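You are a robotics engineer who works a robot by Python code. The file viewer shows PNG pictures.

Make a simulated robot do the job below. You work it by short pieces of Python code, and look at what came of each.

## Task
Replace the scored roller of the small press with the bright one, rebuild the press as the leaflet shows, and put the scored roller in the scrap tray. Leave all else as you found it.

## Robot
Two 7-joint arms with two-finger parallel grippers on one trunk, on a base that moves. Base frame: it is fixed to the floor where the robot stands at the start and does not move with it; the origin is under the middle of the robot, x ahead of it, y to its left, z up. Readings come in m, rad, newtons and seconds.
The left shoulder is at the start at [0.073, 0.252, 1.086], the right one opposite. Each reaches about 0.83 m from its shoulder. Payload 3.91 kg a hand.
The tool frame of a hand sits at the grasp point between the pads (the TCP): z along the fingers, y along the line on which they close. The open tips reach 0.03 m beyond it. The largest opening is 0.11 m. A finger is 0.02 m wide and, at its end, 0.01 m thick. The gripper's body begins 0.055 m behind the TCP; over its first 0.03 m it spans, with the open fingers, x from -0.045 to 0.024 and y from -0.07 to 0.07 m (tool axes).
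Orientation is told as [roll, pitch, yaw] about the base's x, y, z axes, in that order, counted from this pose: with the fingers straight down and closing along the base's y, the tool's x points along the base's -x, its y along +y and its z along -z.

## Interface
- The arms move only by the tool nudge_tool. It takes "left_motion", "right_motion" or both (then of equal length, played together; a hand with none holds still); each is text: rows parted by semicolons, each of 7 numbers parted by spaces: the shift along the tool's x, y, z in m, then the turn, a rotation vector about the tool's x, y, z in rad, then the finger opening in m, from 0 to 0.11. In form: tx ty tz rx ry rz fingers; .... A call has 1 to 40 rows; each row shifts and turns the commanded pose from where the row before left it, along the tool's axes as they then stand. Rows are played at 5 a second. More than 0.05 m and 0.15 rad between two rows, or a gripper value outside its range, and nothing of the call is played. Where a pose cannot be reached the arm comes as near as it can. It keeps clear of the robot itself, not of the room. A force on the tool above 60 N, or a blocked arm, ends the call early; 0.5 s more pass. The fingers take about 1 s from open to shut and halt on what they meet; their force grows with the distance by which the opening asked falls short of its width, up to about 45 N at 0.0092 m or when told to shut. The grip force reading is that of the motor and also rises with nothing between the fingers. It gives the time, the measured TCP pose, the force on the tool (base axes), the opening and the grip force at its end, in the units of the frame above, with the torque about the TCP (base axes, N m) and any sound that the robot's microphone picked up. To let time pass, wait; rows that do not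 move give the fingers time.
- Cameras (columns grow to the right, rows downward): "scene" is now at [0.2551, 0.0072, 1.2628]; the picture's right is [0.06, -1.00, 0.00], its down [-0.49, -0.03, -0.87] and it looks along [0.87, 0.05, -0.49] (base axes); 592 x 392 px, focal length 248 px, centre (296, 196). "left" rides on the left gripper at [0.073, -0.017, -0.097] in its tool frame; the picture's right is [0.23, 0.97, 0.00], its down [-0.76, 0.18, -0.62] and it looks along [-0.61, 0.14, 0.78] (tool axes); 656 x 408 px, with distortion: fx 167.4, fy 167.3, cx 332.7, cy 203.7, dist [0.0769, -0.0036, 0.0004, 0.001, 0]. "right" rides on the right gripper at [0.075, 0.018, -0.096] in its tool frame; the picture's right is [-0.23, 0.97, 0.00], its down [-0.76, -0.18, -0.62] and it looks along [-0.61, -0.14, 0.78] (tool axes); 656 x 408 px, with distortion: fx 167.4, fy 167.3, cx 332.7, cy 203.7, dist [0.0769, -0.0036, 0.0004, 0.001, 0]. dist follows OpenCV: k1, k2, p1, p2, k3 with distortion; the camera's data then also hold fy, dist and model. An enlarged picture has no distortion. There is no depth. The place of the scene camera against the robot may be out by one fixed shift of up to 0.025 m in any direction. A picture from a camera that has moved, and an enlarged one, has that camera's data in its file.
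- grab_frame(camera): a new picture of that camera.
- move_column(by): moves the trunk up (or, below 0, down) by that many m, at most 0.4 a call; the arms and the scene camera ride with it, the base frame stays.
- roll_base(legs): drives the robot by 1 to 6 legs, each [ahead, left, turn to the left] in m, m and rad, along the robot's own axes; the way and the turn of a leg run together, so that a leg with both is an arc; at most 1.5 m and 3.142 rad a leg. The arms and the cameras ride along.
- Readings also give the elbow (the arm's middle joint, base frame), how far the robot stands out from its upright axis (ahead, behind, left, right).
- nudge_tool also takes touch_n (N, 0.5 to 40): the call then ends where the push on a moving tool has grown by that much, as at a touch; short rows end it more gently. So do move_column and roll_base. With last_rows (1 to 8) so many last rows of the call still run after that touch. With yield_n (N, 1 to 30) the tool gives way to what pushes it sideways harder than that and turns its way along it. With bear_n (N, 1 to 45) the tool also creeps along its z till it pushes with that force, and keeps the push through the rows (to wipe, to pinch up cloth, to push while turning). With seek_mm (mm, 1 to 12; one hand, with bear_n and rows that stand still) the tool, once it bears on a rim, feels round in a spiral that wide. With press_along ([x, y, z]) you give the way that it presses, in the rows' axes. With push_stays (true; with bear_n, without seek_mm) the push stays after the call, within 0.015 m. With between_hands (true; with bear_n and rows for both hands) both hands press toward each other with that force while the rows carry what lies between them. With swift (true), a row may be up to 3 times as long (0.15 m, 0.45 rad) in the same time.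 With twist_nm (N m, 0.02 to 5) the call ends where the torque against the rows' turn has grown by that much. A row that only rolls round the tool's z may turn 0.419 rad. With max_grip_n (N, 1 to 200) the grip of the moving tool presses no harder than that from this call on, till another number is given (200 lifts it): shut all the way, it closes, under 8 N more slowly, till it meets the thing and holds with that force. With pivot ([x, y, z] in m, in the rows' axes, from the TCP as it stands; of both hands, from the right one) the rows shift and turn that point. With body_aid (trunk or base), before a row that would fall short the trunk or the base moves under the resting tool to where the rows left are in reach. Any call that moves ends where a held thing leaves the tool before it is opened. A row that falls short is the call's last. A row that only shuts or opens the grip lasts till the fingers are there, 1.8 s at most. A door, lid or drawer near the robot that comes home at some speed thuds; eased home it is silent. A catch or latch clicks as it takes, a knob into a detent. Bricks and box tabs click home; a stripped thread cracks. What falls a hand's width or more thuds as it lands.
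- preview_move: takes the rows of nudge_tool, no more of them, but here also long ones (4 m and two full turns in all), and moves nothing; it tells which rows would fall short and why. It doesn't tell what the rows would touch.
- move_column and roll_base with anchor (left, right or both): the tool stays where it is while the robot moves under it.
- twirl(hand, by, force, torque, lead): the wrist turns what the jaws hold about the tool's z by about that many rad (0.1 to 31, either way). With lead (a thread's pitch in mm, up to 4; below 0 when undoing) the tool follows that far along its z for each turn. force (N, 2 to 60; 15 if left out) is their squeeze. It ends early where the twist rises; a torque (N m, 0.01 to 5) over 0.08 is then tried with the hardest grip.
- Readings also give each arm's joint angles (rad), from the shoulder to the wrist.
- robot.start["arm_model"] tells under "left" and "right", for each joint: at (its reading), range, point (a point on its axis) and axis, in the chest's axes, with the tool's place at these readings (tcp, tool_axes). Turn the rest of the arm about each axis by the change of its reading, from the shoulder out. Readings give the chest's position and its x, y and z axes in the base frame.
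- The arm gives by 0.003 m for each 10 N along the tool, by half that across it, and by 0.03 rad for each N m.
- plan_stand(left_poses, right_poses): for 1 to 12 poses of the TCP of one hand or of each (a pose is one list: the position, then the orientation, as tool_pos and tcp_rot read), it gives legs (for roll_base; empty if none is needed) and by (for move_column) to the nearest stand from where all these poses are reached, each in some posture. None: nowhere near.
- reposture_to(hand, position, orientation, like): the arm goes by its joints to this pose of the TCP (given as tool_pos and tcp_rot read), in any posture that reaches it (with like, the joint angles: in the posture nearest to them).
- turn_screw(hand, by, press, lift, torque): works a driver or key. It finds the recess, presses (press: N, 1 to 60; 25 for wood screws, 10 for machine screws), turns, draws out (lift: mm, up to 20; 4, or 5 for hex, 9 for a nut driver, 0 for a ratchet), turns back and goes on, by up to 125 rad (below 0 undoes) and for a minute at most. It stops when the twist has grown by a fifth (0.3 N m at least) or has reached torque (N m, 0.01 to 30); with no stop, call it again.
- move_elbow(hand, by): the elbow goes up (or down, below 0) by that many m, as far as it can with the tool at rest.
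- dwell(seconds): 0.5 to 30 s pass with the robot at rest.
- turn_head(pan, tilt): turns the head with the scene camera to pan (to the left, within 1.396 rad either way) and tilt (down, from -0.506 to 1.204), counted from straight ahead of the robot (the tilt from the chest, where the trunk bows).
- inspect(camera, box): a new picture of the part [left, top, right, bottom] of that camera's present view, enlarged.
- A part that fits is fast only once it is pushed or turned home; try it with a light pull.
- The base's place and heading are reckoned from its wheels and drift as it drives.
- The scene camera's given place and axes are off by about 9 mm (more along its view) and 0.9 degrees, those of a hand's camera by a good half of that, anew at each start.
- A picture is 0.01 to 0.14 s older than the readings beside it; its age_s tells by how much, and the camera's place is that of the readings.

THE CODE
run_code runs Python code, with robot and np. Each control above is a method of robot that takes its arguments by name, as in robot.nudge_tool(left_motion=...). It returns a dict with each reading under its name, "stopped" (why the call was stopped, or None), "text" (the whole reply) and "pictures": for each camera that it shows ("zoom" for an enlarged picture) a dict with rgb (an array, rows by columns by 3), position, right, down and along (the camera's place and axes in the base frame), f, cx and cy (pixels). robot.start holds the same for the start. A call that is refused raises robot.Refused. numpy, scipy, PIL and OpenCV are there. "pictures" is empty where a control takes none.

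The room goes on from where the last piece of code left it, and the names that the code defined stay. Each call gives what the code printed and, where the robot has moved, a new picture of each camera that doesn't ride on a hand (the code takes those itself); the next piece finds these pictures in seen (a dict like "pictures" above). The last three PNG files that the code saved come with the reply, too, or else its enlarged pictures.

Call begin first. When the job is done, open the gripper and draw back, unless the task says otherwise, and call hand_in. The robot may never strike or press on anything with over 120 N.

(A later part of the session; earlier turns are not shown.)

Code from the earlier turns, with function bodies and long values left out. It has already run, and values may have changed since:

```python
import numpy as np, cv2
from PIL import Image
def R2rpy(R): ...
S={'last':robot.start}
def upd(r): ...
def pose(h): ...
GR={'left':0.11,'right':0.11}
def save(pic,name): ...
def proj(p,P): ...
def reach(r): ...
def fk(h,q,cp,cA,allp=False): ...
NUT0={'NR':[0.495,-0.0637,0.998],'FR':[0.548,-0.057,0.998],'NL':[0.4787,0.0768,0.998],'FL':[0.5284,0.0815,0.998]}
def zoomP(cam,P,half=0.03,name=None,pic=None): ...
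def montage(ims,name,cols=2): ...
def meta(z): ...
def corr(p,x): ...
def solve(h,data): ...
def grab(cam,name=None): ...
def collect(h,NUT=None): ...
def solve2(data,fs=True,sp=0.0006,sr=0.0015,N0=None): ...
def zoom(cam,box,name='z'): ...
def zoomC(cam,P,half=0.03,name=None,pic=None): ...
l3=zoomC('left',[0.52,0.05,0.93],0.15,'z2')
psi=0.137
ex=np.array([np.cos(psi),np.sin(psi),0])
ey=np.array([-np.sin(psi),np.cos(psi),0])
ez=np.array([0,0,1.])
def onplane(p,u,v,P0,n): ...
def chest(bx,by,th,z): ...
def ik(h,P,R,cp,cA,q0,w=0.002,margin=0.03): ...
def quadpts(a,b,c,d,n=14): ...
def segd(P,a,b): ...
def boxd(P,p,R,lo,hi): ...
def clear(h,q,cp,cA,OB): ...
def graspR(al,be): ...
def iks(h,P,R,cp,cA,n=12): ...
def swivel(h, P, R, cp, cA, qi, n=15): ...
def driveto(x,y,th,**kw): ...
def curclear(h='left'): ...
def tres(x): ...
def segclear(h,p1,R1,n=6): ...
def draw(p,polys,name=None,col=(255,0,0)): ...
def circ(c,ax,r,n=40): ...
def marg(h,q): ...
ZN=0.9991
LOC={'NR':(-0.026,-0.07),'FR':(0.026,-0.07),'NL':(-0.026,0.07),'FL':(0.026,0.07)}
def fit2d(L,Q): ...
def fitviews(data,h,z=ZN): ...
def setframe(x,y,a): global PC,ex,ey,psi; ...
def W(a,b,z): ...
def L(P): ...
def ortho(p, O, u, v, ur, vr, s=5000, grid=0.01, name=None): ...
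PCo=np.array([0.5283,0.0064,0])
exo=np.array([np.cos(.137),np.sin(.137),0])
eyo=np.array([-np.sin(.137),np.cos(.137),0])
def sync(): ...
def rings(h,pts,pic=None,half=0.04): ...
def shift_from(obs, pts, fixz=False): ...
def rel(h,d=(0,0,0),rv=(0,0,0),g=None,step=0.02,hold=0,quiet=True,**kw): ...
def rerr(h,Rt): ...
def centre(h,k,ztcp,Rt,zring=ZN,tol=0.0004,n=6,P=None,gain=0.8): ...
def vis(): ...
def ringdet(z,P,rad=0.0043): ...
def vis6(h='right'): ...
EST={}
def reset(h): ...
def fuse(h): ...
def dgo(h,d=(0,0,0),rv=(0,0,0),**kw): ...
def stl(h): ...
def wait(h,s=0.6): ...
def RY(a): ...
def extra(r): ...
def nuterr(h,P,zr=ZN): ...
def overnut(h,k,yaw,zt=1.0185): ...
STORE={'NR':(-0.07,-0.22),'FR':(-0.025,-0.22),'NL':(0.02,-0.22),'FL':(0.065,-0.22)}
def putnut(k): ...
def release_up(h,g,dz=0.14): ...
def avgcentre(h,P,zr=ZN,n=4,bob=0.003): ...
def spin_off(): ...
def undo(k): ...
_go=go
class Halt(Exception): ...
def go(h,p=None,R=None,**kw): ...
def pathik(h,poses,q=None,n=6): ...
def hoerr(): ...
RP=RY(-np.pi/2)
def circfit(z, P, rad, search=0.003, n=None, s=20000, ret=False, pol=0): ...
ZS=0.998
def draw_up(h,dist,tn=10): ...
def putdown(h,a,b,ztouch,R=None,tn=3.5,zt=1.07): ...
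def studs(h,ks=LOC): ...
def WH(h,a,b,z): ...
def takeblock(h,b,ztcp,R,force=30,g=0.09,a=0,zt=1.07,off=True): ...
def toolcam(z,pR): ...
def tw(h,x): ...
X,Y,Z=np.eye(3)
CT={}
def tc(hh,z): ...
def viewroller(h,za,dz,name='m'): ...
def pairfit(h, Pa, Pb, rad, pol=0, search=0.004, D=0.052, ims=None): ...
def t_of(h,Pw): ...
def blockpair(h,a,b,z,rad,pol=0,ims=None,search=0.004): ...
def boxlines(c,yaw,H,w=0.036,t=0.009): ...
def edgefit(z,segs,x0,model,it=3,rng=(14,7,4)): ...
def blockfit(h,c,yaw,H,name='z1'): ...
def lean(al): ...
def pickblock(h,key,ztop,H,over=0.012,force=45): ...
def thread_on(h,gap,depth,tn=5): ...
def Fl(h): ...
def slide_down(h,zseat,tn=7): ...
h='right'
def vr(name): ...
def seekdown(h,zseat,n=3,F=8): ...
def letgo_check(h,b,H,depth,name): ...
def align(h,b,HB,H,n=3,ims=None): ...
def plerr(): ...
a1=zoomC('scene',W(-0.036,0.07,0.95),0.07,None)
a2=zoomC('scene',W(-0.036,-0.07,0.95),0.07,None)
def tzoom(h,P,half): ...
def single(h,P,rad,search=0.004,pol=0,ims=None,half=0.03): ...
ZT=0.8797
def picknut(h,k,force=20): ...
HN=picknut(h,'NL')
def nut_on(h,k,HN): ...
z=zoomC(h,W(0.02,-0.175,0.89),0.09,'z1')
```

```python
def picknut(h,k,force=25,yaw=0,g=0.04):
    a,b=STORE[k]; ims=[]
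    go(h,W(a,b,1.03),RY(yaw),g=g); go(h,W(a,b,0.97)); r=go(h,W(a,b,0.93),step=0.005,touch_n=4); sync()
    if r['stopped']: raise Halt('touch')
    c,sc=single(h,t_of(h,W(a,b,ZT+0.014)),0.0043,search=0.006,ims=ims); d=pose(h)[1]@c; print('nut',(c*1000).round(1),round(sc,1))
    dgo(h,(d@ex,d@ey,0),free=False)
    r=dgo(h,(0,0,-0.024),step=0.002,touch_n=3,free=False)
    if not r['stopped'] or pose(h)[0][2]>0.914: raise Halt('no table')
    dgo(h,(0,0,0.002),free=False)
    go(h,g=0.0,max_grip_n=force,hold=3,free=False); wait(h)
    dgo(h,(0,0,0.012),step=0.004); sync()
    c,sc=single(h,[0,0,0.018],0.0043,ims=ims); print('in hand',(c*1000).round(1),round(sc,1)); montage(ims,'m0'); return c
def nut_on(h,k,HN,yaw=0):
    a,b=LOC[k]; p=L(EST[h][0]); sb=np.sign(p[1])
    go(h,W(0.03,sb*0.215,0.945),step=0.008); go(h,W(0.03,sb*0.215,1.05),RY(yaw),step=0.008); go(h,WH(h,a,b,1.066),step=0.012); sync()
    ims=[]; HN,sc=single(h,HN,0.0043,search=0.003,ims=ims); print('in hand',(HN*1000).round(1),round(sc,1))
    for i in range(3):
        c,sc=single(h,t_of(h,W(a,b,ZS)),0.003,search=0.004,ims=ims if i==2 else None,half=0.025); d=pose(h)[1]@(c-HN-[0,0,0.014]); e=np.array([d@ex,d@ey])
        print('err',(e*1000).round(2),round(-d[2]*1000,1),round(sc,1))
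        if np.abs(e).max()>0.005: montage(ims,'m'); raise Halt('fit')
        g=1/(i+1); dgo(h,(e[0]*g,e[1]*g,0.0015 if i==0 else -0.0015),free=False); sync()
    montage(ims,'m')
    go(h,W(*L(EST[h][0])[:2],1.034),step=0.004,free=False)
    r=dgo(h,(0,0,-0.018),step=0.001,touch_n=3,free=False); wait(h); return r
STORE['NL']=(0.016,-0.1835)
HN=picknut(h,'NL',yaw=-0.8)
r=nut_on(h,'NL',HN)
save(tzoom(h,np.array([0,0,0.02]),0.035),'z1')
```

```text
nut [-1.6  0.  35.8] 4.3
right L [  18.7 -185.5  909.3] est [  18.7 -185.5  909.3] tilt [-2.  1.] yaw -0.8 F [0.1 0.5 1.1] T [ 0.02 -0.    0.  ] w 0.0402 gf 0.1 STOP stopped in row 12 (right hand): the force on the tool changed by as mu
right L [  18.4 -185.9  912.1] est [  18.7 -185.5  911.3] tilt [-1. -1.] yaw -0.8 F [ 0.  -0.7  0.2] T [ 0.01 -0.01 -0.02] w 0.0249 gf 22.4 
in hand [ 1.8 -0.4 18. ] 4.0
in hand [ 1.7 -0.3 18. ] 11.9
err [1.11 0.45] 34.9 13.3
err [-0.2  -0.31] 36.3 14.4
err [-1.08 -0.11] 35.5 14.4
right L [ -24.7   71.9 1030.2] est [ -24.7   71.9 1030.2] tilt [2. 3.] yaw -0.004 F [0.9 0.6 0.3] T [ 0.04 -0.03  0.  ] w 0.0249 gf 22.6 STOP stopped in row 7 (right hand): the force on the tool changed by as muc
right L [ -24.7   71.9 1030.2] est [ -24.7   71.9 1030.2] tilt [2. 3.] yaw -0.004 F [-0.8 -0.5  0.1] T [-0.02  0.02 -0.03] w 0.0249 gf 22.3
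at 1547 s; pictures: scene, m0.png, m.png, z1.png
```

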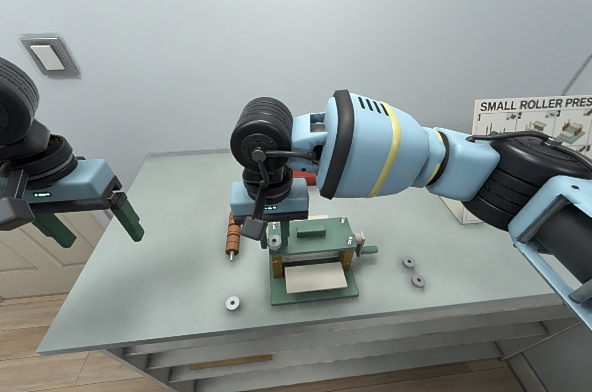

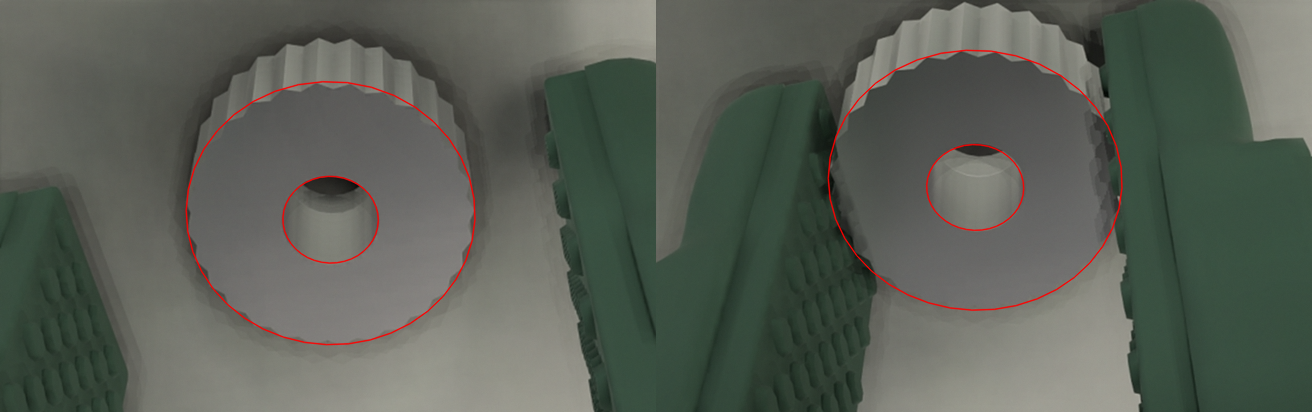

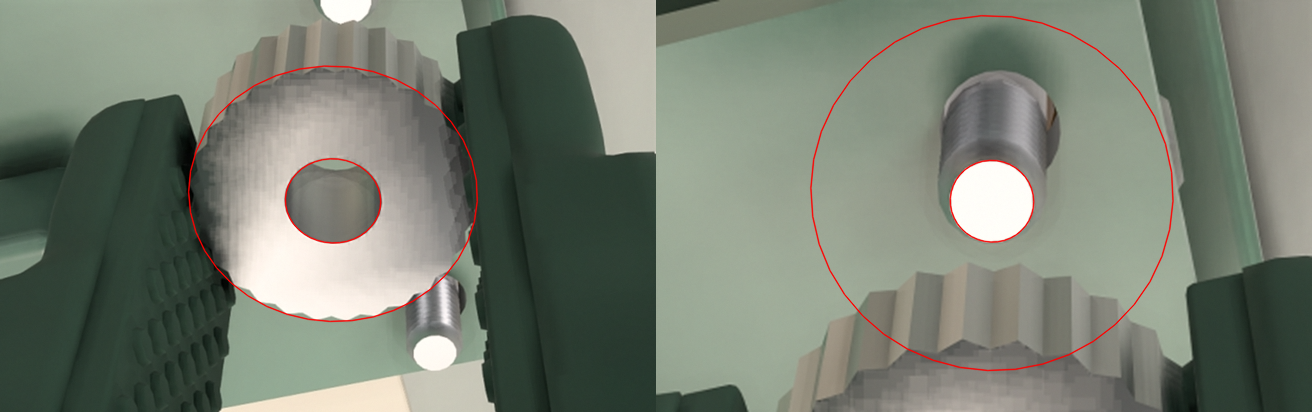

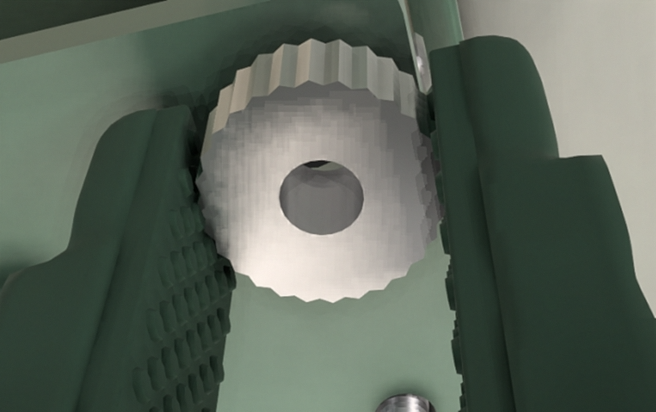

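```python
r=_go(h,hold=4,bear_n=5,seek_mm=2,free=False)
save(tzoom(h,np.array([0,0,0.02]),0.035),'z1'); zoomC('scene',NUT0['NL'],0.05,'z2');
```

```text
>> ['the right tool went since the first touch: [0.001, -0.0016, -0.0087]']
right L [ -23.2   68.9 1022.3] est [ -23.2   68.9 1022.3] tilt [2. 1.] yaw -0.004 F [-0.5  0.9  0.2] T [0.   0.02 0.  ] w 0.0249 gf 22.0 STOP stopped in row 5 (right hand): it sank and bears again, or is held fro
at 1552 s; pictures: scene, z1.png, z2.png
```

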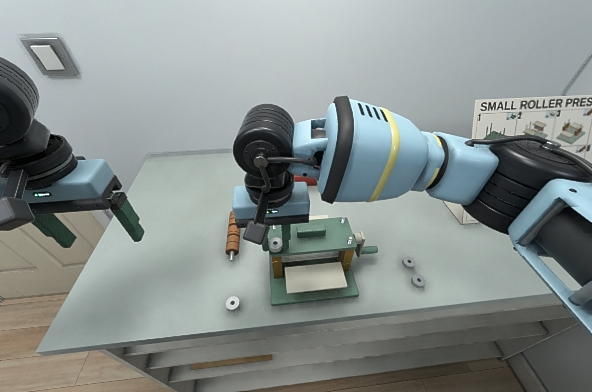

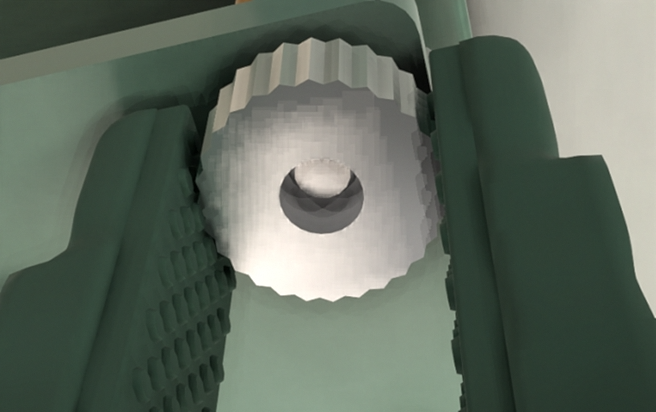

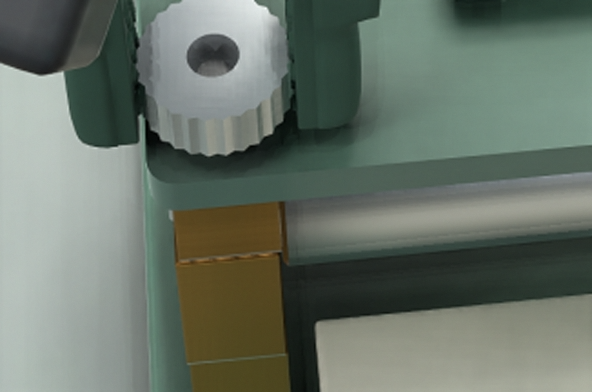

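```python
def centre_nut(h,ztop,ztcp,n=3):
    for i in range(n):
        sync(); p,R=pose(h); c,sc=single(h,[0,0,p[2]-ztop],0.0043,search=0.004); d=R@(c-[0,0,c[2]]); e=np.array([d@ex,d@ey]); print(' c',(e*1000).round(1),round(sc,1),round(p[2],4))
        g=1/(i+1); dgo(h,(e[0]*g,e[1]*g,(ztcp-p[2])*g),free=False)
go(h,g=0.038,hold=3,free=False)
centre_nut(h,1.0035,1.0235)
r=upd(robot.twirl(hand=h,by=12.0,force=15,lead=1.25,torque=0.06)); extra(r); reset(h); stl(h)
save(tzoom(h,np.array([0,0,0.02]),0.035),'z1'); zoomC('scene',NUT0['NL'],0.05,'z2');
```

```text
c [-1.4 -0.3] 9.0 1.0224
 c [-1.4  0.9] 9.5 1.0215
 c [-1.3  0.9] 9.8 1.0215
['fingers rolled: 12.008', 'strokes: 5']
right L [ -25.8   69.2 1021.5] est [ -25.8   69.2 1021.5] tilt [ 5. -3.] yaw -2.584 F [-0.6 -0.3 -0.7] T [-0.01  0.01 -0.01] w 0.0393 gf 0.0
at 1596 s; pictures: scene, z1.png, z2.png
```

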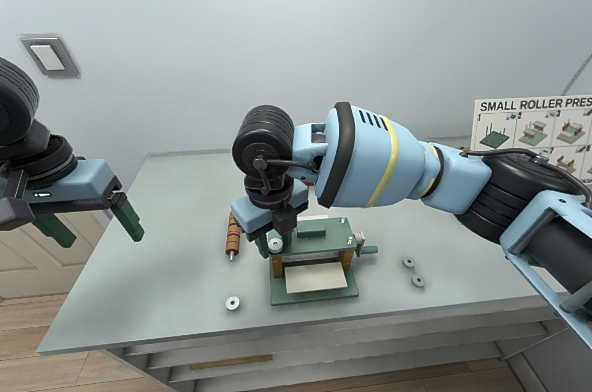

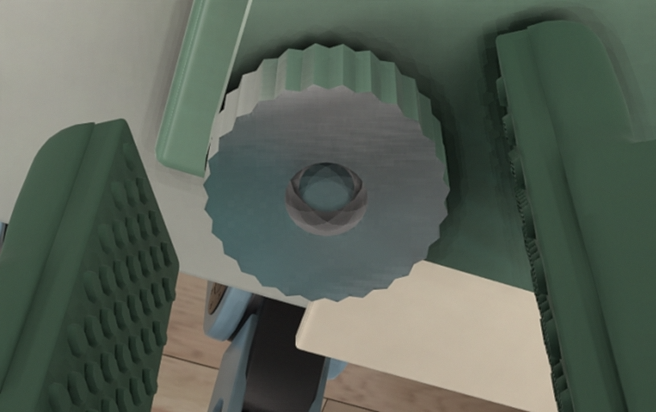

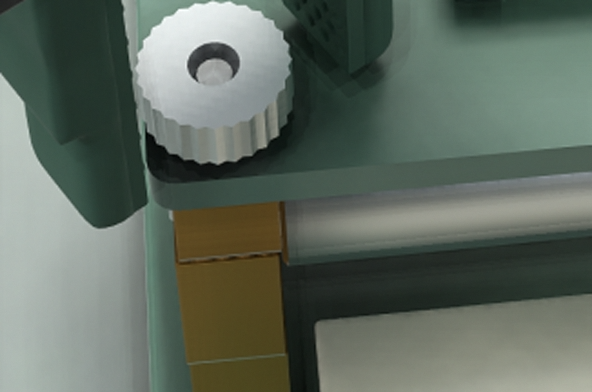

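```python
r=upd(robot.twirl(hand=h,by=12.0,force=15,lead=1.25,torque=0.06)); extra(r); reset(h); stl(h); print([l for l in r['text'].split('\n') if 'allow' in l])
save(tzoom(h,np.array([0,0,0.02]),0.035),'z1'); zoomC('scene',NUT0['NL'],0.05,'z2');
```

```text
['fingers rolled: 6.109', 'strokes: 5', 'stopped: the twist at the wrist rose to the torque asked for']
right L [ -26.5   69.5 1019.5] est [ -26.5   69.5 1019.5] tilt [4. 1.] yaw -1.6 F [-0.4 -1.  -0.7] T [-0.02  0.03  0.03] w 0.0393 gf 0.1 STOP the twist at the wrist rose to the torque asked for
[]
at 1632 s; pictures: scene, z1.png, z2.png
```

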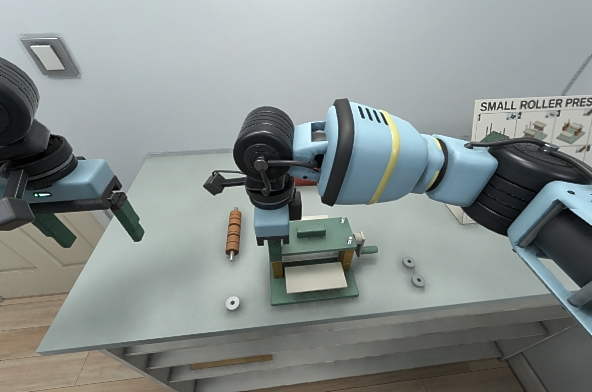

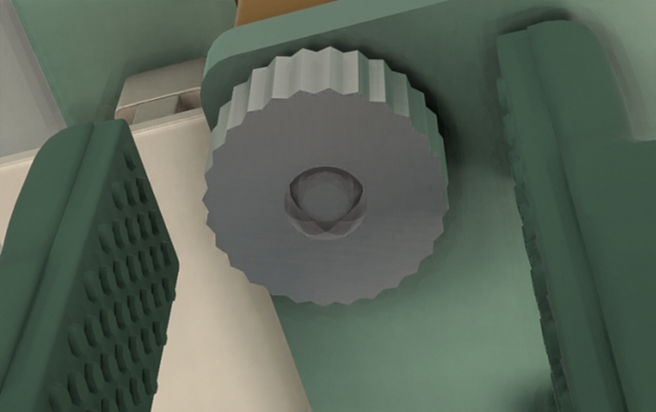

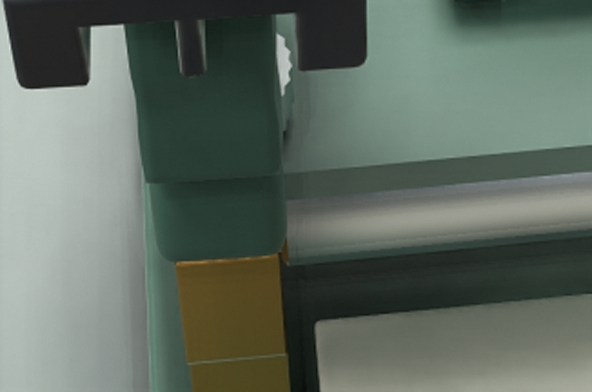

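```python
def snug(h,T=0.15,step=0.06,nmax=16):
    go(h,g=0.0,max_grip_n=35,hold=3,free=False); ts=[]
    for i in range(nmax):
        dgo(h,rv=(0,0,-step),hold=2,free=False); r=upd(robot.dwell(seconds=0.6)); t=r[h+'_torque'][2]; ts.append(t)
        if len(ts)>1 and t>=T and ts[-2]>T*0.55 or t>T*1.5: break
    print('torque',ts,'F',Fl(h).round(1)); go(h,g=0.038,hold=3,free=False); return ts
snug(h)
save(tzoom(h,np.array([0,0,0.02]),0.035),'z1')
```

```text
torque [0.05, 0.06, 0.01, 0.05, 0.04, 0.06, 0.07, 0.0, 0.08, 0.08, 0.1, 0.06, 0.06, 0.05, 0.07, 0.06] F [ 0.4 -0.5  3. ]
at 1656 s; pictures: scene, z1.png
```

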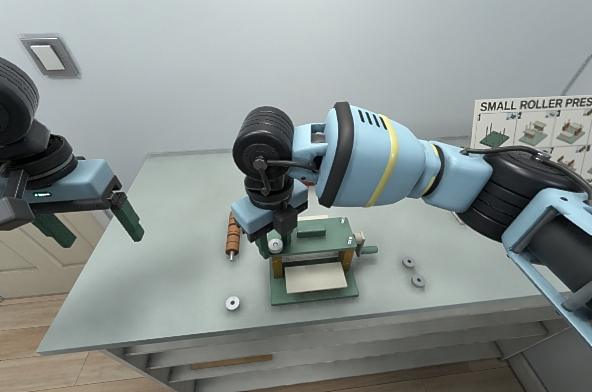

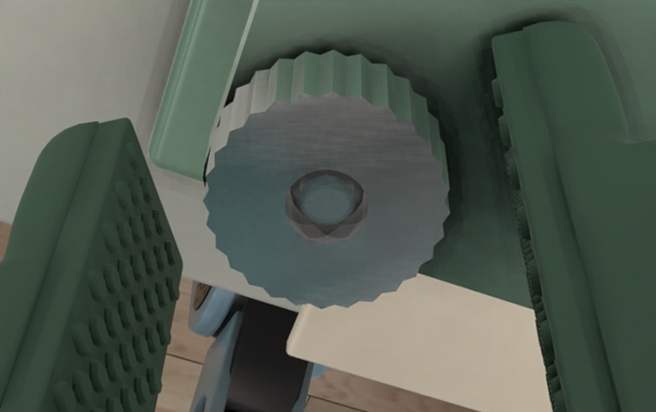

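```python
go(h,R=RY(-1.0),free=False); centre_nut(h,0.9995,1.0195,n=1)
ts=snug(h,T=0.15,step=0.1,nmax=16)
save(tzoom(h,np.array([0,0,0.02]),0.035),'z1')
```

```text
c [0.9 0.7] 10.6 1.0183
torque [0.07, 0.08, 0.09, 0.05, 0.1, 0.1, 0.11, 0.1, 0.11, 0.1, 0.12, 0.15] F [-1.   0.4 -2.7]
at 1680 s; pictures: scene, z1.png
```

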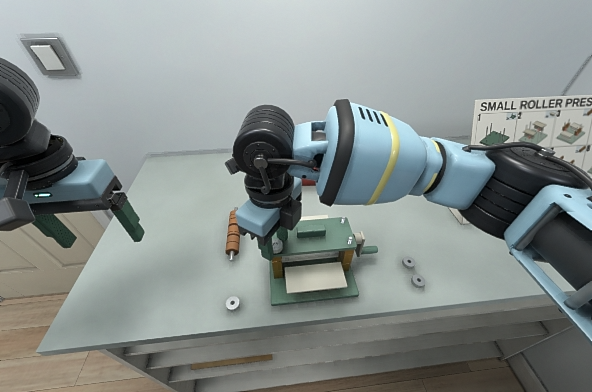

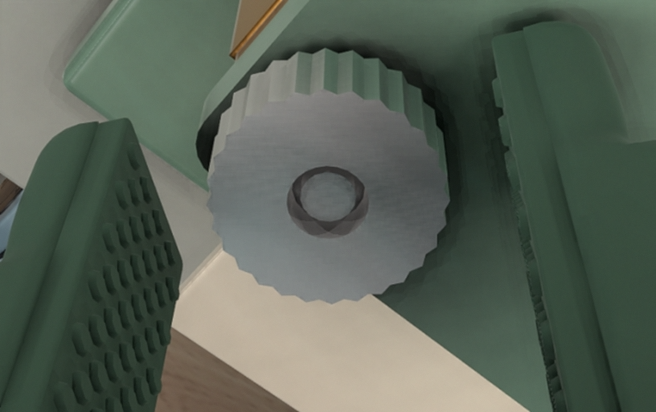

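```python
import os,glob,json
fs=sorted(glob.glob('*_zoom.png'),key=lambda s:int(s.split('_')[0])); print(len(fs),fs[:3],[f for f in fs if 480<int(f.split('_')[0])<515])
print(Image.open('508_zoom.png').info)
dgo(h,(0,0,0.03),step=0.008); go(h,W(0.0,0.07,1.08),RY(0),g=0.09); sync()
def studdepth(z,P):
    Xr,s1=circfit(z,P,0.0043,search=0.004,pol=1); Xs,s2=circfit(z,Xr,0.003,search=0.002,pol=-1)
    v=Xr-z['position']; hd=v[:2]/np.linalg.norm(v[:2]); t=np.linalg.norm(v[:2])/-v[2]
    return round(float(-(Xs-Xr)[:2]@hd/t*1000),2),round(float(t),2),round(s1,1),round(s2,1)
for P in [(0.0,0.07,1.08),(-0.01,0.06,1.07),(-0.02,0.07,1.06)]:
    go(h,W(*P)); sync(); z=zoomC(h,NUT0['NL'],0.025,'z1'); print(studdepth(z,np.array(NUT0['NL'])))
```

```text
0 [] []
Traceback (most recent call last):
  File "code134", line 3, in <module>
    print(Image.open('508_zoom.png').info)
          ~~~~~~~~~~^^^^^^^^^^^^^^^^
FileNotFoundError: [Errno 2] No such file or directory: '508_zoom.png'
at 1680 s; pictures: none, as the robot has not moved
```

```python
dgo(h,(0,0,0.03),step=0.008); go(h,W(0.0,0.07,1.08),RY(0),g=0.09); sync()
def studdepth(z,P):
    Xr,s1=circfit(z,P,0.0043,search=0.004,pol=1); Xs,s2=circfit(z,Xr,0.003,search=0.002,pol=-1)
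    v=Xr-z['position']; hd=v[:2]/np.linalg.norm(v[:2]); t=np.linalg.norm(v[:2])/-v[2]
    draw(z,[circ(Xr,ez,0.0043),circ(Xs,ez,0.003)],'z1')
    return round(float(-(Xs-Xr)[:2]@hd/t*1000),2),round(float(t),2),round(s1,1),round(s2,1)
for P in [(-0.02,0.07,1.08),(-0.04,0.07,1.07),(-0.05,0.07,1.08)]:
    go(h,W(*P)); sync(); z=zoomC(h,NUT0['NL'],0.025,None); print(studdepth(z,np.array(NUT0['NL'])))
Xr,_=circfit(l3,PCo-0.026*exo+0.07*eyo+[0,0,ZN],0.0043,search=0.003,pol=1); print(studdepth(l3,Xr)); z=zoomC(h,NUT0['NL'],0.025,'z2')
```

```text
(1.24, 0.34, np.float64(15.7), np.float64(17.8))
(1.27, 0.49, np.float64(16.7), np.float64(17.2))
(1.19, 0.51, np.float64(16.1), np.float64(17.7))
(1.04, 1.96, np.float64(5.5), np.float64(2.5))
at 1689 s; pictures: scene, z1.png, z2.png
```

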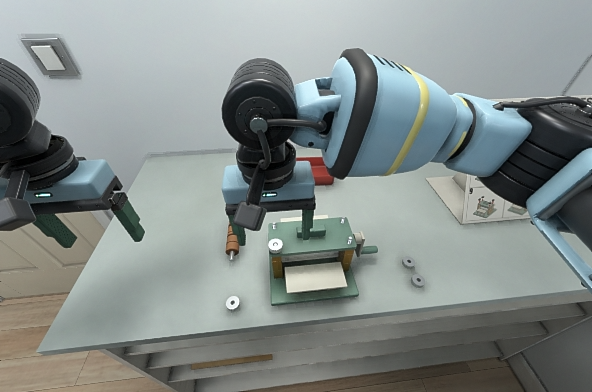

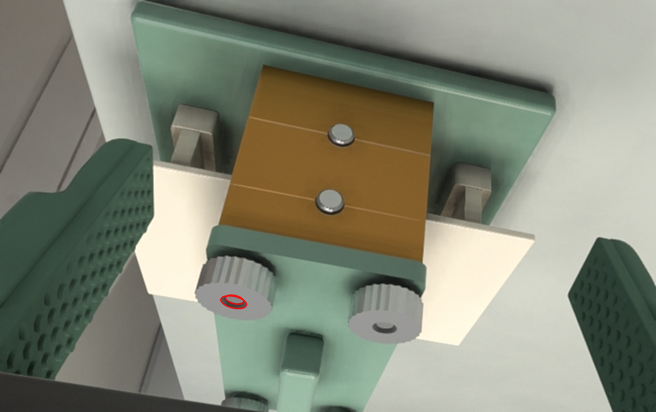

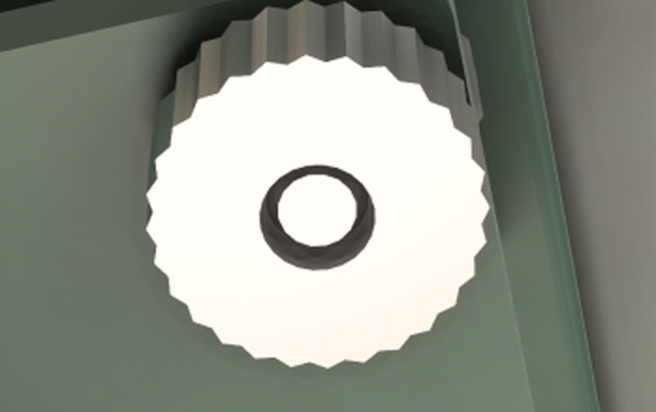

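```python
go(h,W(*LOC['NL'],1.05),RY(0),g=0.04)
for zz in (1.035,1.026,1.0195): go(h,WH(h,*LOC['NL'],zz))
centre_nut(h,0.9993,1.0195,n=2)
ts=snug(h,T=0.22,step=0.1,nmax=14)
def depthcheck(h,k):
    dgo(h,(0,0,0.03),step=0.008); o=[]
    for P in [(-0.02,0,1.08),(-0.03,0,1.07)]:
        go(h,W(LOC[k][0]+0.026+P[0],LOC[k][1],P[2]),RY(0),g=0.09); sync(); z=zoomC(h,NUT0[k],0.025,None); o.append(studdepth(z,np.array(NUT0[k]))[0])
    print(k,'depth',o)
depthcheck(h,'NL')
```

```text
c [ 0.3 -1.6] 14.4 1.0204
 c [-0.7 -0.3] 14.1 1.0193
torque [0.16, 0.08, 0.12, 0.13, 0.16, 0.12, 0.14, 0.03, 0.09, 0.14, 0.14, 0.12, 0.1, 0.05] F [ 0.  -0.4  0.1]
NL depth [1.09, 1.15]
at 1721 s; pictures: scene, z1.png
```

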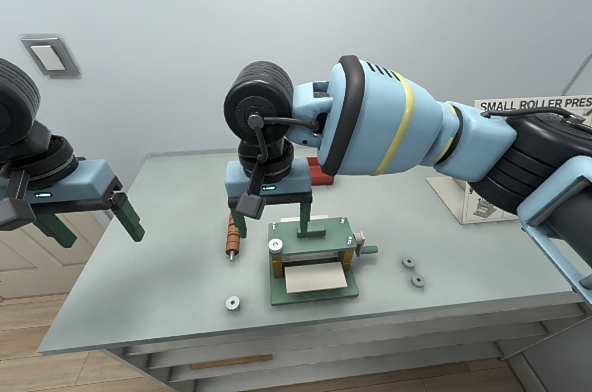

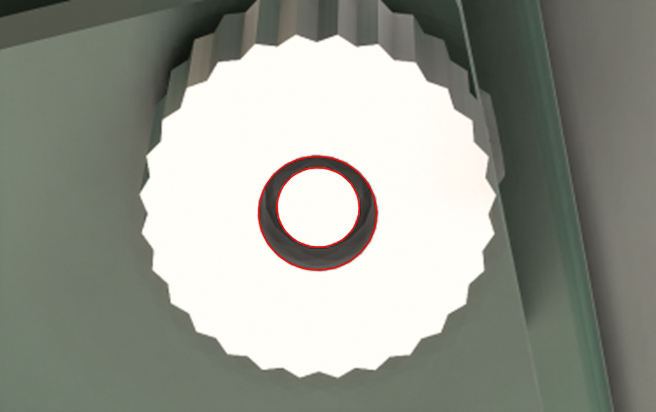

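```python
go(h,W(*LOC['NL'],1.05),RY(0),g=0.04)
for zz in (1.035,1.026,1.0195): go(h,WH(h,*LOC['NL'],zz))
centre_nut(h,0.9993,1.0195,n=2)
go(h,g=0.0,max_grip_n=200,hold=3,free=False,quiet=False); ims=[]
for i in range(6):
    if i: 
        r=dgo(h,rv=(0,0,-0.06),hold=2,free=False); t0=r[h+'_torque'][2]
    r=upd(robot.dwell(seconds=0.6)); z=tzoom(h,np.array([0,0,0.02]),0.03)
    ims.append(ortho(z,[0,0,0.020],Y,X,(-0.018,0.018),(-0.018,0.018),s=11000,grid=0.005)); print(i,t0 if i else None,r[h+'_torque'][2],round(R2rpy(pose(h)[1])[2]-psi,3),r[h+'_gripper_width'],r[h+'_grip_force'])
go(h,g=0.038,hold=3,free=False); montage(ims,'m',3)
```

```text
c [ 0.3 -0.3] 13.7 1.0194
 c [ 0.3 -0.3] 13.9 1.0195
right L [ -24.3   70.3 1019.5] est [ -25.6   69.7 1019.6] tilt [ 1. -3.] yaw 0.006 F [ 0.2  0.6 -0.3] T [-0.04 -0.05  0.06] w 0.0241 gf 45.1 
0 None 0.08 0.006 0.0241 44.9
1 0.29 0.15 -0.058 0.0241 45.1
2 0.3 0.18 -0.113 0.0241 45.1
3 0.29 0.13 -0.173 0.0241 44.9
4 0.32 0.11 -0.232 0.0241 45.0
5 0.17 0.14 -0.293 0.0241 44.7
at 1736 s; pictures: scene, m.png
```

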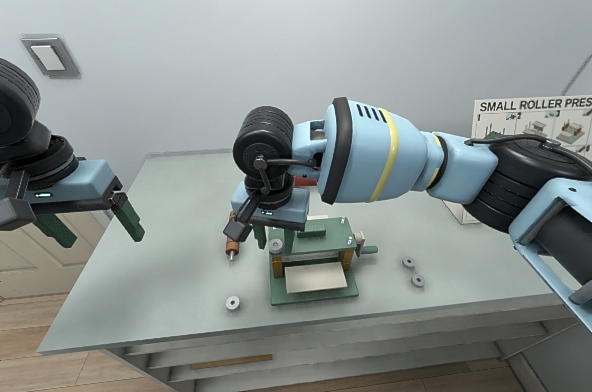

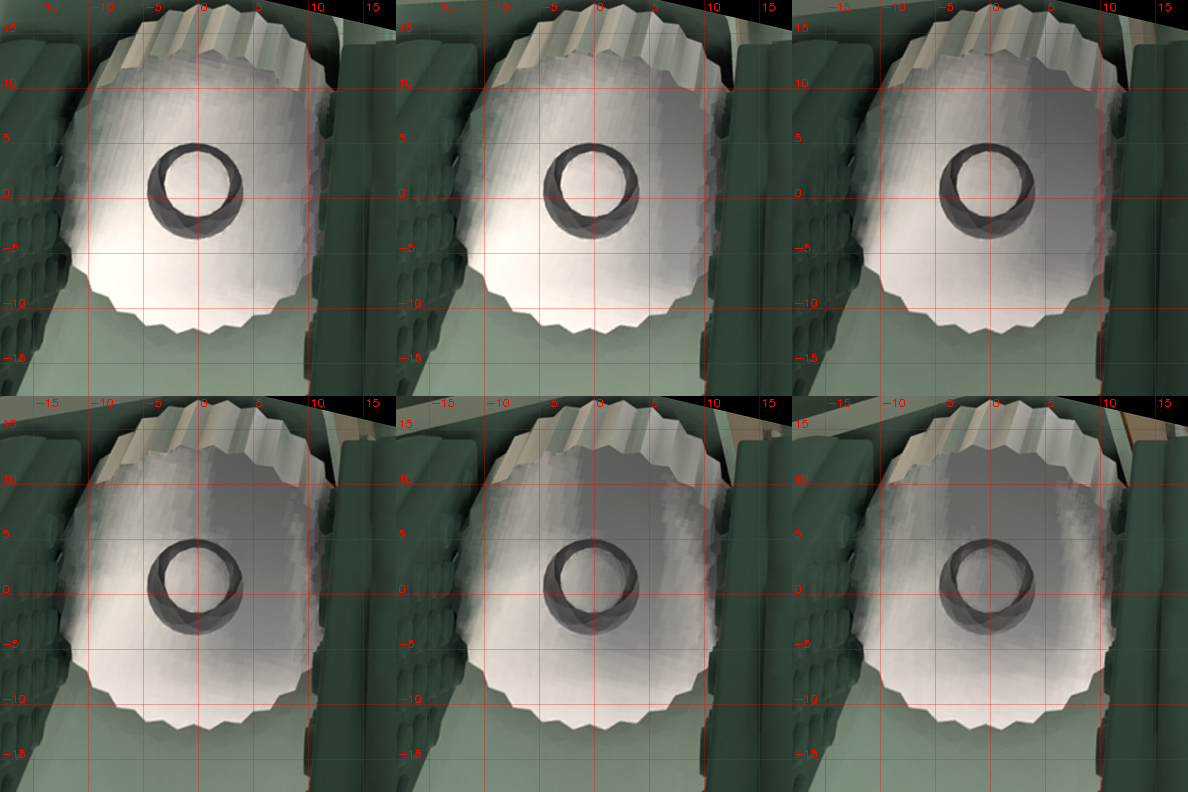

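```python
def heard(r): return [l for l in r['text'].split('\n') if 'heard' in l]
go(h,g=0.0,max_grip_n=45,hold=3,free=False)
for s_ in (0.08,0.08,0.08,0.08,0.08,-0.08,-0.08):
    r=dgo(h,rv=(0,0,s_),hold=1,free=False); print(s_,r[h+'_torque'][2],heard(r))
r=dgo(h,(0,0,0.003),step=0.001,hold=2,free=False,touch_n=8); stl(h)
dgo(h,(0,0,-0.002),free=False); go(h,g=0.038,hold=3,free=False)
depthcheck(h,'NL')
```

```text
0.08 -0.33 []
0.08 -0.36 []
0.08 -0.32 []
0.08 -0.13 []
0.08 -0.28 []
-0.08 0.37 []
-0.08 0.39 []
right L [ -24.2   69.  1019.8] est [ -24.2   69.  1019.8] tilt [-1. -2.] yaw -0.058 F [-1.6 -0.8  0.7] T [-0.05  0.09  0.  ] w 0.0242 gf 45.0 STOP stopped in row 5 (right hand): the force on the tool changed by as muc
right L [ -24.2   69.  1019.8] est [ -24.2   69.  1019.8] tilt [-1. -2.] yaw -0.058 F [-1.6 -0.8  0.7] T [-0.05  0.09  0.  ] w 0.0242 gf 45.0 STOP stopped in row 5 (right hand): the force on the tool changed by as muc
NL depth [1.09, 1.23]
at 1749 s; pictures: scene, z1.png
```

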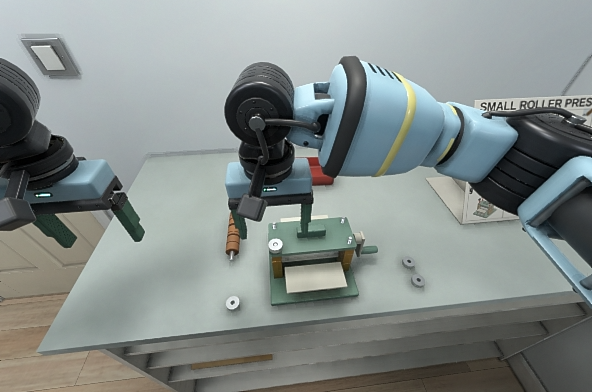

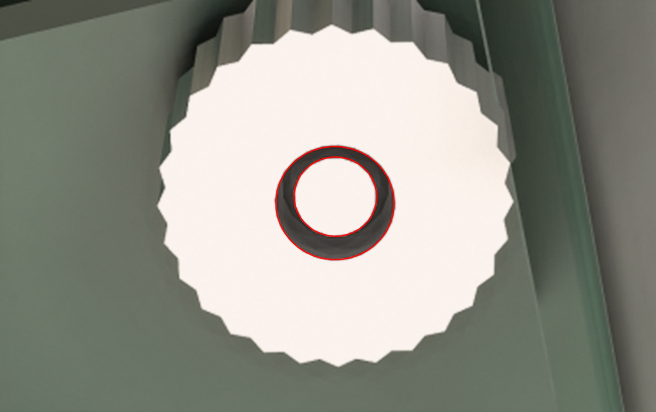

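```python
def seat_nut(h,k):
    if pose(h)[0][2]>1.0255:
        for i in range(2):
            r=_go(h,hold=4,bear_n=5,seek_mm=2.5,free=False)
            if pose(h)[0][2]<1.0255: break
        else: raise Halt('not on')
    go(h,g=0.038,hold=3,free=False)
    centre_nut(h,1.0035,1.0235)
def screw(h,k,T=0.15):
    tot=0
    for i in range(4):
        r=upd(robot.twirl(hand=h,by=10.0,force=15,lead=1.25,torque=T)); extra(r); reset(h); stl(h)
        if r['stopped']: break
        if pose(h)[0][2]<1.0185: dgo(h,(0,0,0.002),free=False)
    GR[h]=0.039; return r
go(h,W(0,-0.2,1.06),RY(0),g=0.04)
HN=picknut(h,'FR'); r=nut_on(h,'FR',HN); seat_nut(h,'FR')
save(tzoom(h,np.array([0,0,0.02]),0.035),'z1')
```

```text
nut [ 0.1  0.8 35.3] 12.2
right L [ -25.2 -218.6  909.5] est [ -25.2 -218.6  909.5] tilt [ 1. -3.] yaw 0.002 F [-0.9 -0.1  0.3] T [0.   0.01 0.04] w 0.0405 gf 0.1 STOP stopped in row 12 (right hand): the force on the tool changed by as mu
right L [ -24.  -218.2  912.3] est [ -25.2 -218.6  911.5] tilt [1. 3.] yaw 0.001 F [ 0.1 -0.1 -0.6] T [-0.05  0.01  0.01] w 0.0246 gf 22.2 
in hand [ 2.1 -0.2 18. ] 7.0
in hand [ 2.1 -0.2 18. ] 6.9
err [ 0.48 -0.22] 33.2 11.7
err [ 0.99 -0.09] 36.6 14.5
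err [-0.07 -0.06] 35.2 13.4
right L [  28.1  -70.4 1020.7] est [  28.1  -70.4 1020.7] tilt [0. 2.] yaw -0.007 F [-0.  -0.9  1. ] T [-0.04  0.03  0.  ] w 0.0246 gf 21.3 STOP stopped in row 15 (right hand): the force on the tool changed by as mu
right L [  28.1  -70.4 1020.7] est [  28.1  -70.4 1020.7] tilt [0. 2.] yaw -0.007 F [ 0.3 -0.6 -0.1] T [-0.06  0.02  0.  ] w 0.0246 gf 21.7 
 c [-2.2 -0.3] 9.6 1.0208
 c [0.8 0.3] 9.4 1.0244
 c [0.8 0.2] 9.3 1.0243
at 1785 s; pictures: scene, m0.png, m.png, z1.png
```

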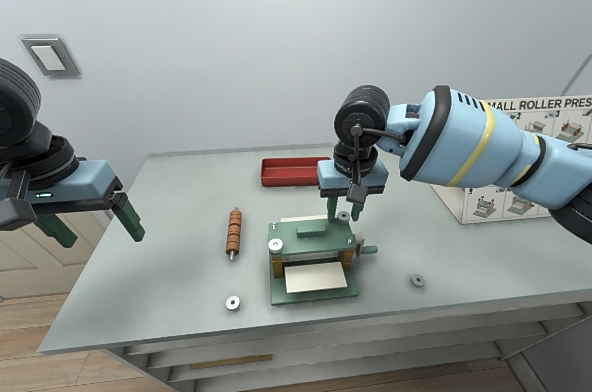

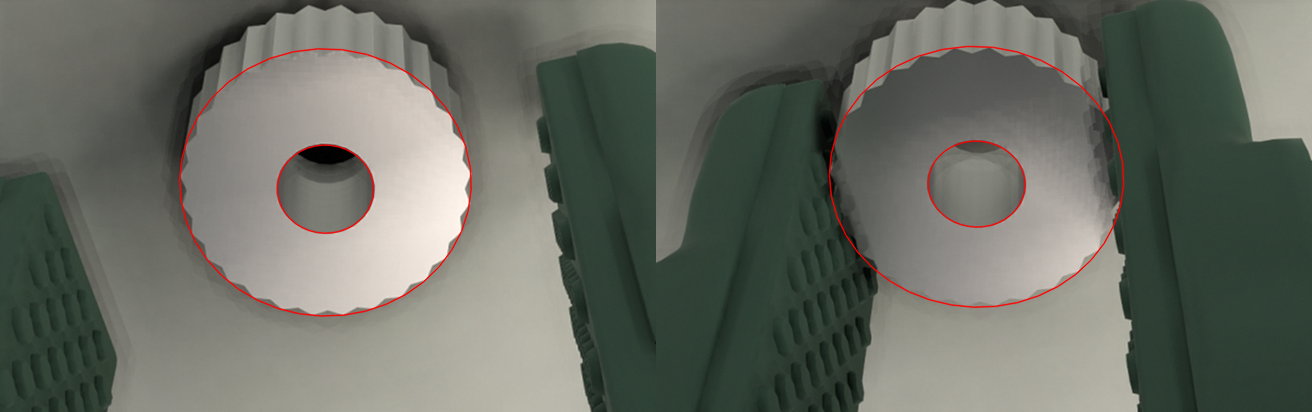

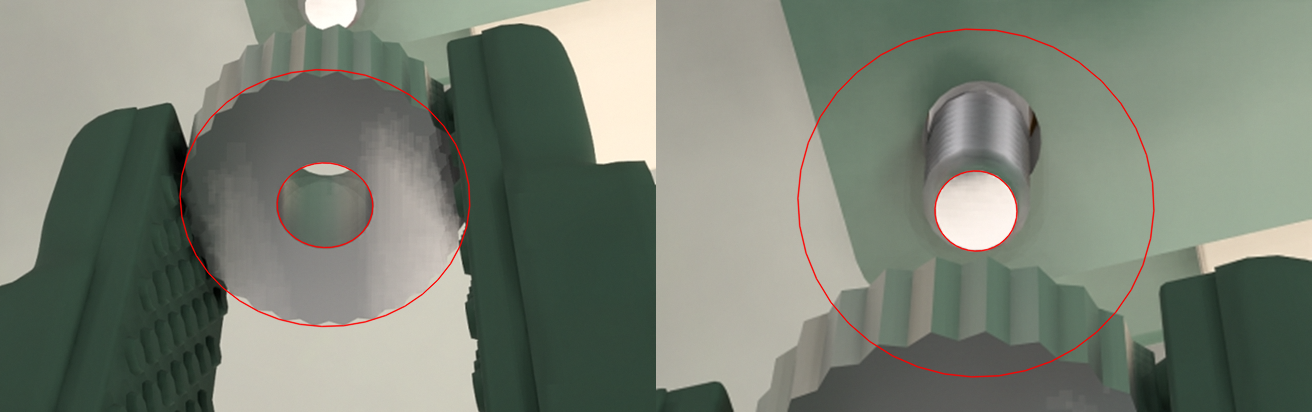

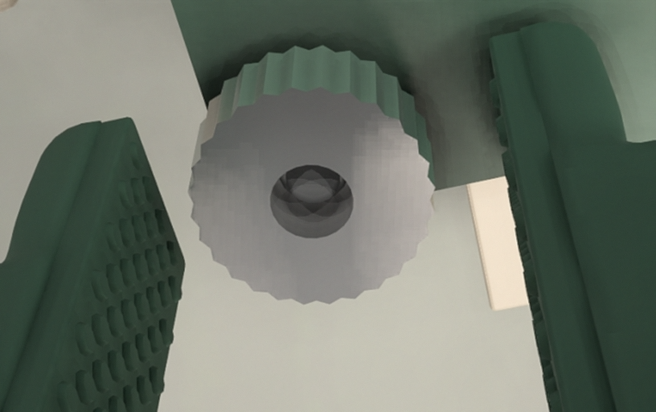

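```python
r=screw(h,'FR',0.18); depthcheck(h,'FR')
```

```text
['fingers rolled: 10.001', 'strokes: 4']
right L [  26.6  -71.4 1020.1] est [  26.6  -71.4 1020.1] tilt [7. 3.] yaw 2.559 F [-0.8  0.  -0.2] T [-0.03  0.   -0.05] w 0.0391 gf 0.0 
['fingers rolled: 9.146', 'strokes: 5', 'stopped: the twist at the wrist rose to the torque asked for']
right L [  25.8  -70.7 1017.9] est [  25.8  -70.7 1017.9] tilt [18.  2.] yaw 2.965 F [ 0.4 -1.1 -0.1] T [-0.   -0.01 -0.02] w 0.0398 gf 0.1 STOP the twist at the wrist rose to the torque asked for
  >> ['right hand out of reach, approached as far as the arm can: row 19 (row 19: joint 3, 7 at its end (1 is at the shoulder); short by 0.001 m and 0.105 rad)']
Traceback (most recent call last):
  File "code140", line 1, in <module>
    r=screw(h,'FR',0.18); depthcheck(h,'FR')
                          ~~~~~~~~~~^^^^^^^^
  File "code136", line 8, in depthcheck
    go(h,W(LOC[k][0]+0.026+P[0],LOC[k][1],P[2]),RY(0),g=0.09); sync(); z=zoomC(h,NUT0[k],0.025,None); o.append(studdepth(z,np.array(NUT0[k]))[0])
    ~~^^^^^^^^^^^^^^^^^^^^^^^^^^^^^^^^^^^^^^^^^^^^^^^^^^^^^^^
  File "code70", line 6, in go
    if 'out of reach' in r['text'] or (r['stopped'] and not ('as much as was asked' in r['stopped'])) and not kw.get('bear_n'): raise Halt(r['stopped'] or 'short')
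                                                                                                                                ^^^^^^^^^^^^^^^^^^^^^^^^^^^^^^^^^^^
Halt: short
at 1866 s; pictures: scene
```

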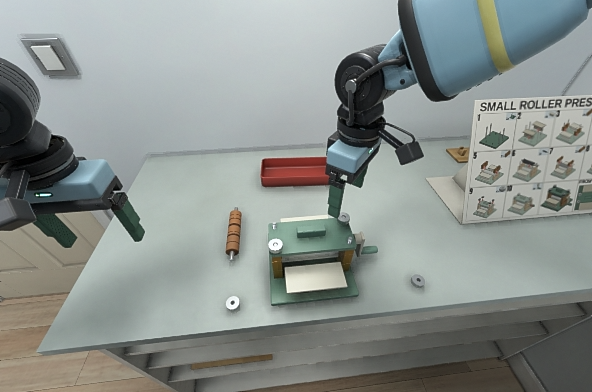

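```python
print(S['last']['right_joint angles'],S['last']['right_elbow']); reset(h); stl(h)
def unwind(h,q7t):
    for i in range(8):
        d=S['last'][h+'_joint angles'][6]-q7t
        if abs(d)<0.8: break
        sg=1 if h=='right' else -1
        dgo(h,rv=(0,0,sg*np.clip(d,-1.5,1.5)))
go(h,W(0.02,-0.07,1.085)); unwind(h,-2.0); go(h,R=RY(0)); print(S['last']['right_joint angles'],S['last']['right_elbow'])
def depthcheck(h,k,up=True):
    if up: dgo(h,(0,0,0.04),step=0.008); unwind(h,-2.0 if h=='right' else 1.2)
    o=[]
    for P in [(-0.02,0,1.08),(-0.03,0,1.07)]:
        go(h,W(LOC[k][0]+0.026+P[0],LOC[k][1],P[2]),RY(0),g=0.09); sync(); z=zoomC(h,NUT0[k],0.025,None); o.append(studdepth(z,np.array(NUT0[k]))[0])
    print(k,'depth',o)
depthcheck(h,'FR',False); print(S['last']['right_joint angles'],S['last']['right_elbow'])
```

```text
[2.608, 0.227, -2.557, 1.689, -0.714, 0.934, 3.018] [0.3843, -0.2415, 1.4283]
right L [  32.8  -69.8 1072.6] est [  32.8  -69.8 1072.6] tilt [-7.  5.] yaw 0.853 F [-0.2  0.8 -0.1] T [ 0.    0.   -0.02] w 0.0896 gf 0.1 
[2.11, 0.585, -1.765, 1.749, -1.363, 1.485, -2.047] [0.4236, -0.342, 1.2928]
FR depth [1.35, 1.47]
[2.121, 0.581, -1.765, 1.752, -1.379, 1.485, -2.039] [0.429, -0.3387, 1.282]
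at 1880 s; pictures: scene, z1.png
```

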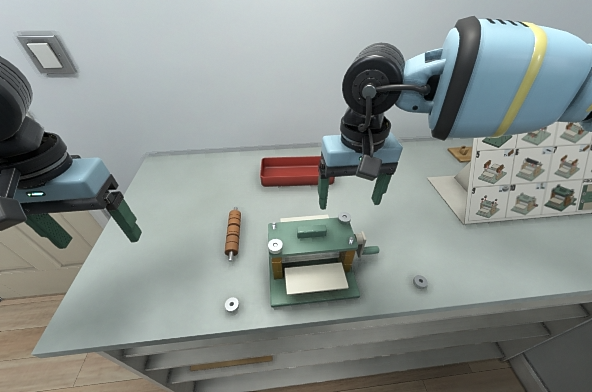

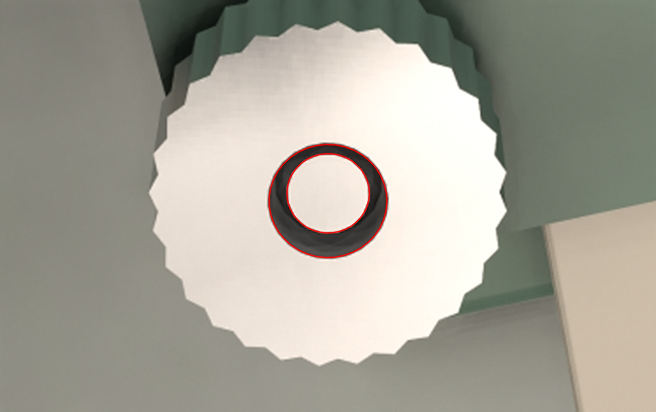

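```python
def retight(h,k,T=0.28):
    go(h,W(*LOC[k],1.05),RY(0),g=0.04)
    for zz in (1.035,1.026,1.0195): go(h,WH(h,*LOC[k],zz))
    centre_nut(h,0.9993,1.0195,n=2)
    r=upd(robot.twirl(hand=h,by=2.0,force=30,lead=1.25,torque=T)); extra(r); reset(h); GR[h]=0.039; depthcheck(h,k)
retight(h,'FR')
go(h,W(-0.02,-0.2,1.06),RY(0),g=0.04)
HN=picknut(h,'NR'); r=nut_on(h,'NR',HN); seat_nut(h,'NR')
save(tzoom(h,np.array([0,0,0.02]),0.035),'z1')
```

```text
c [ 0.3 -2.2] 9.6 1.019
 c [ 0.7 -0.3] 9.9 1.0193
['fingers rolled: 0.75', 'strokes: 2', 'stopped: the twist at the wrist rose to the torque asked for']
FR depth [1.39, 1.33]
nut [ 1.1  1.1 36.4] 13.9
right L [ -70.6 -218.8  909.5] est [ -70.6 -218.8  909.5] tilt [-1.  1.] yaw 0.003 F [-0.4 -0.1 -0.2] T [-0.02 -0.01  0.  ] w 0.0398 gf 0.0 STOP stopped in row 12 (right hand): the force on the tool changed by as mu
right L [ -71.9 -217.6  911.1] est [ -70.6 -218.8  911.5] tilt [-1.  2.] yaw 0.003 F [-0.1  0.1 -0.8] T [ 0.03 -0.    0.  ] w 0.0245 gf 21.3 
in hand [-0.9 -0.3 18. ] 8.8
in hand [-0.9 -0.3 18. ] 6.4
err [-3.29 -0.75] 34.2 12.8
err [ 1.11 -0.12] 37.0 14.5
err [ 0.58 -1.01] 34.8 14.6
right L [ -28.4  -70.6 1029.9] est [ -28.4  -70.6 1029.9] tilt [-1.  1.] yaw -0.006 F [0.  0.1 0.3] T [0.04 0.05 0.02] w 0.0245 gf 21.6 STOP stopped in row 6 (right hand): the force on the tool changed by as muc
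right L [ -28.4  -70.6 1029.9] est [ -28.4  -70.6 1029.9] tilt [-1.  1.] yaw -0.006 F [-0.   0.4 -0.2] T [ 0.02 -0.01  0.01] w 0.0245 gf 21.3 
  >> ['the right tool went since the first touch: [0.0017, 0.0002, -0.0087]']
right L [ -27.4  -70.7 1021.6] est [ -27.4  -70.7 1021.6] tilt [2. 2.] yaw -0.006 F [ 0.3 -1.2  0.2] T [ 0.02 -0.    0.  ] w 0.0246 gf 26.6 STOP stopped in row 5 (right hand): it sank and bears again, or is held fro
 c [ 1.1 -0.2] 8.8 1.0216
 c [0.5 0.9] 8.1 1.0241
 c [-0.8  0.2] 8.8 1.0209
at 1943 s; pictures: scene, m0.png, m.png, z1.png
```

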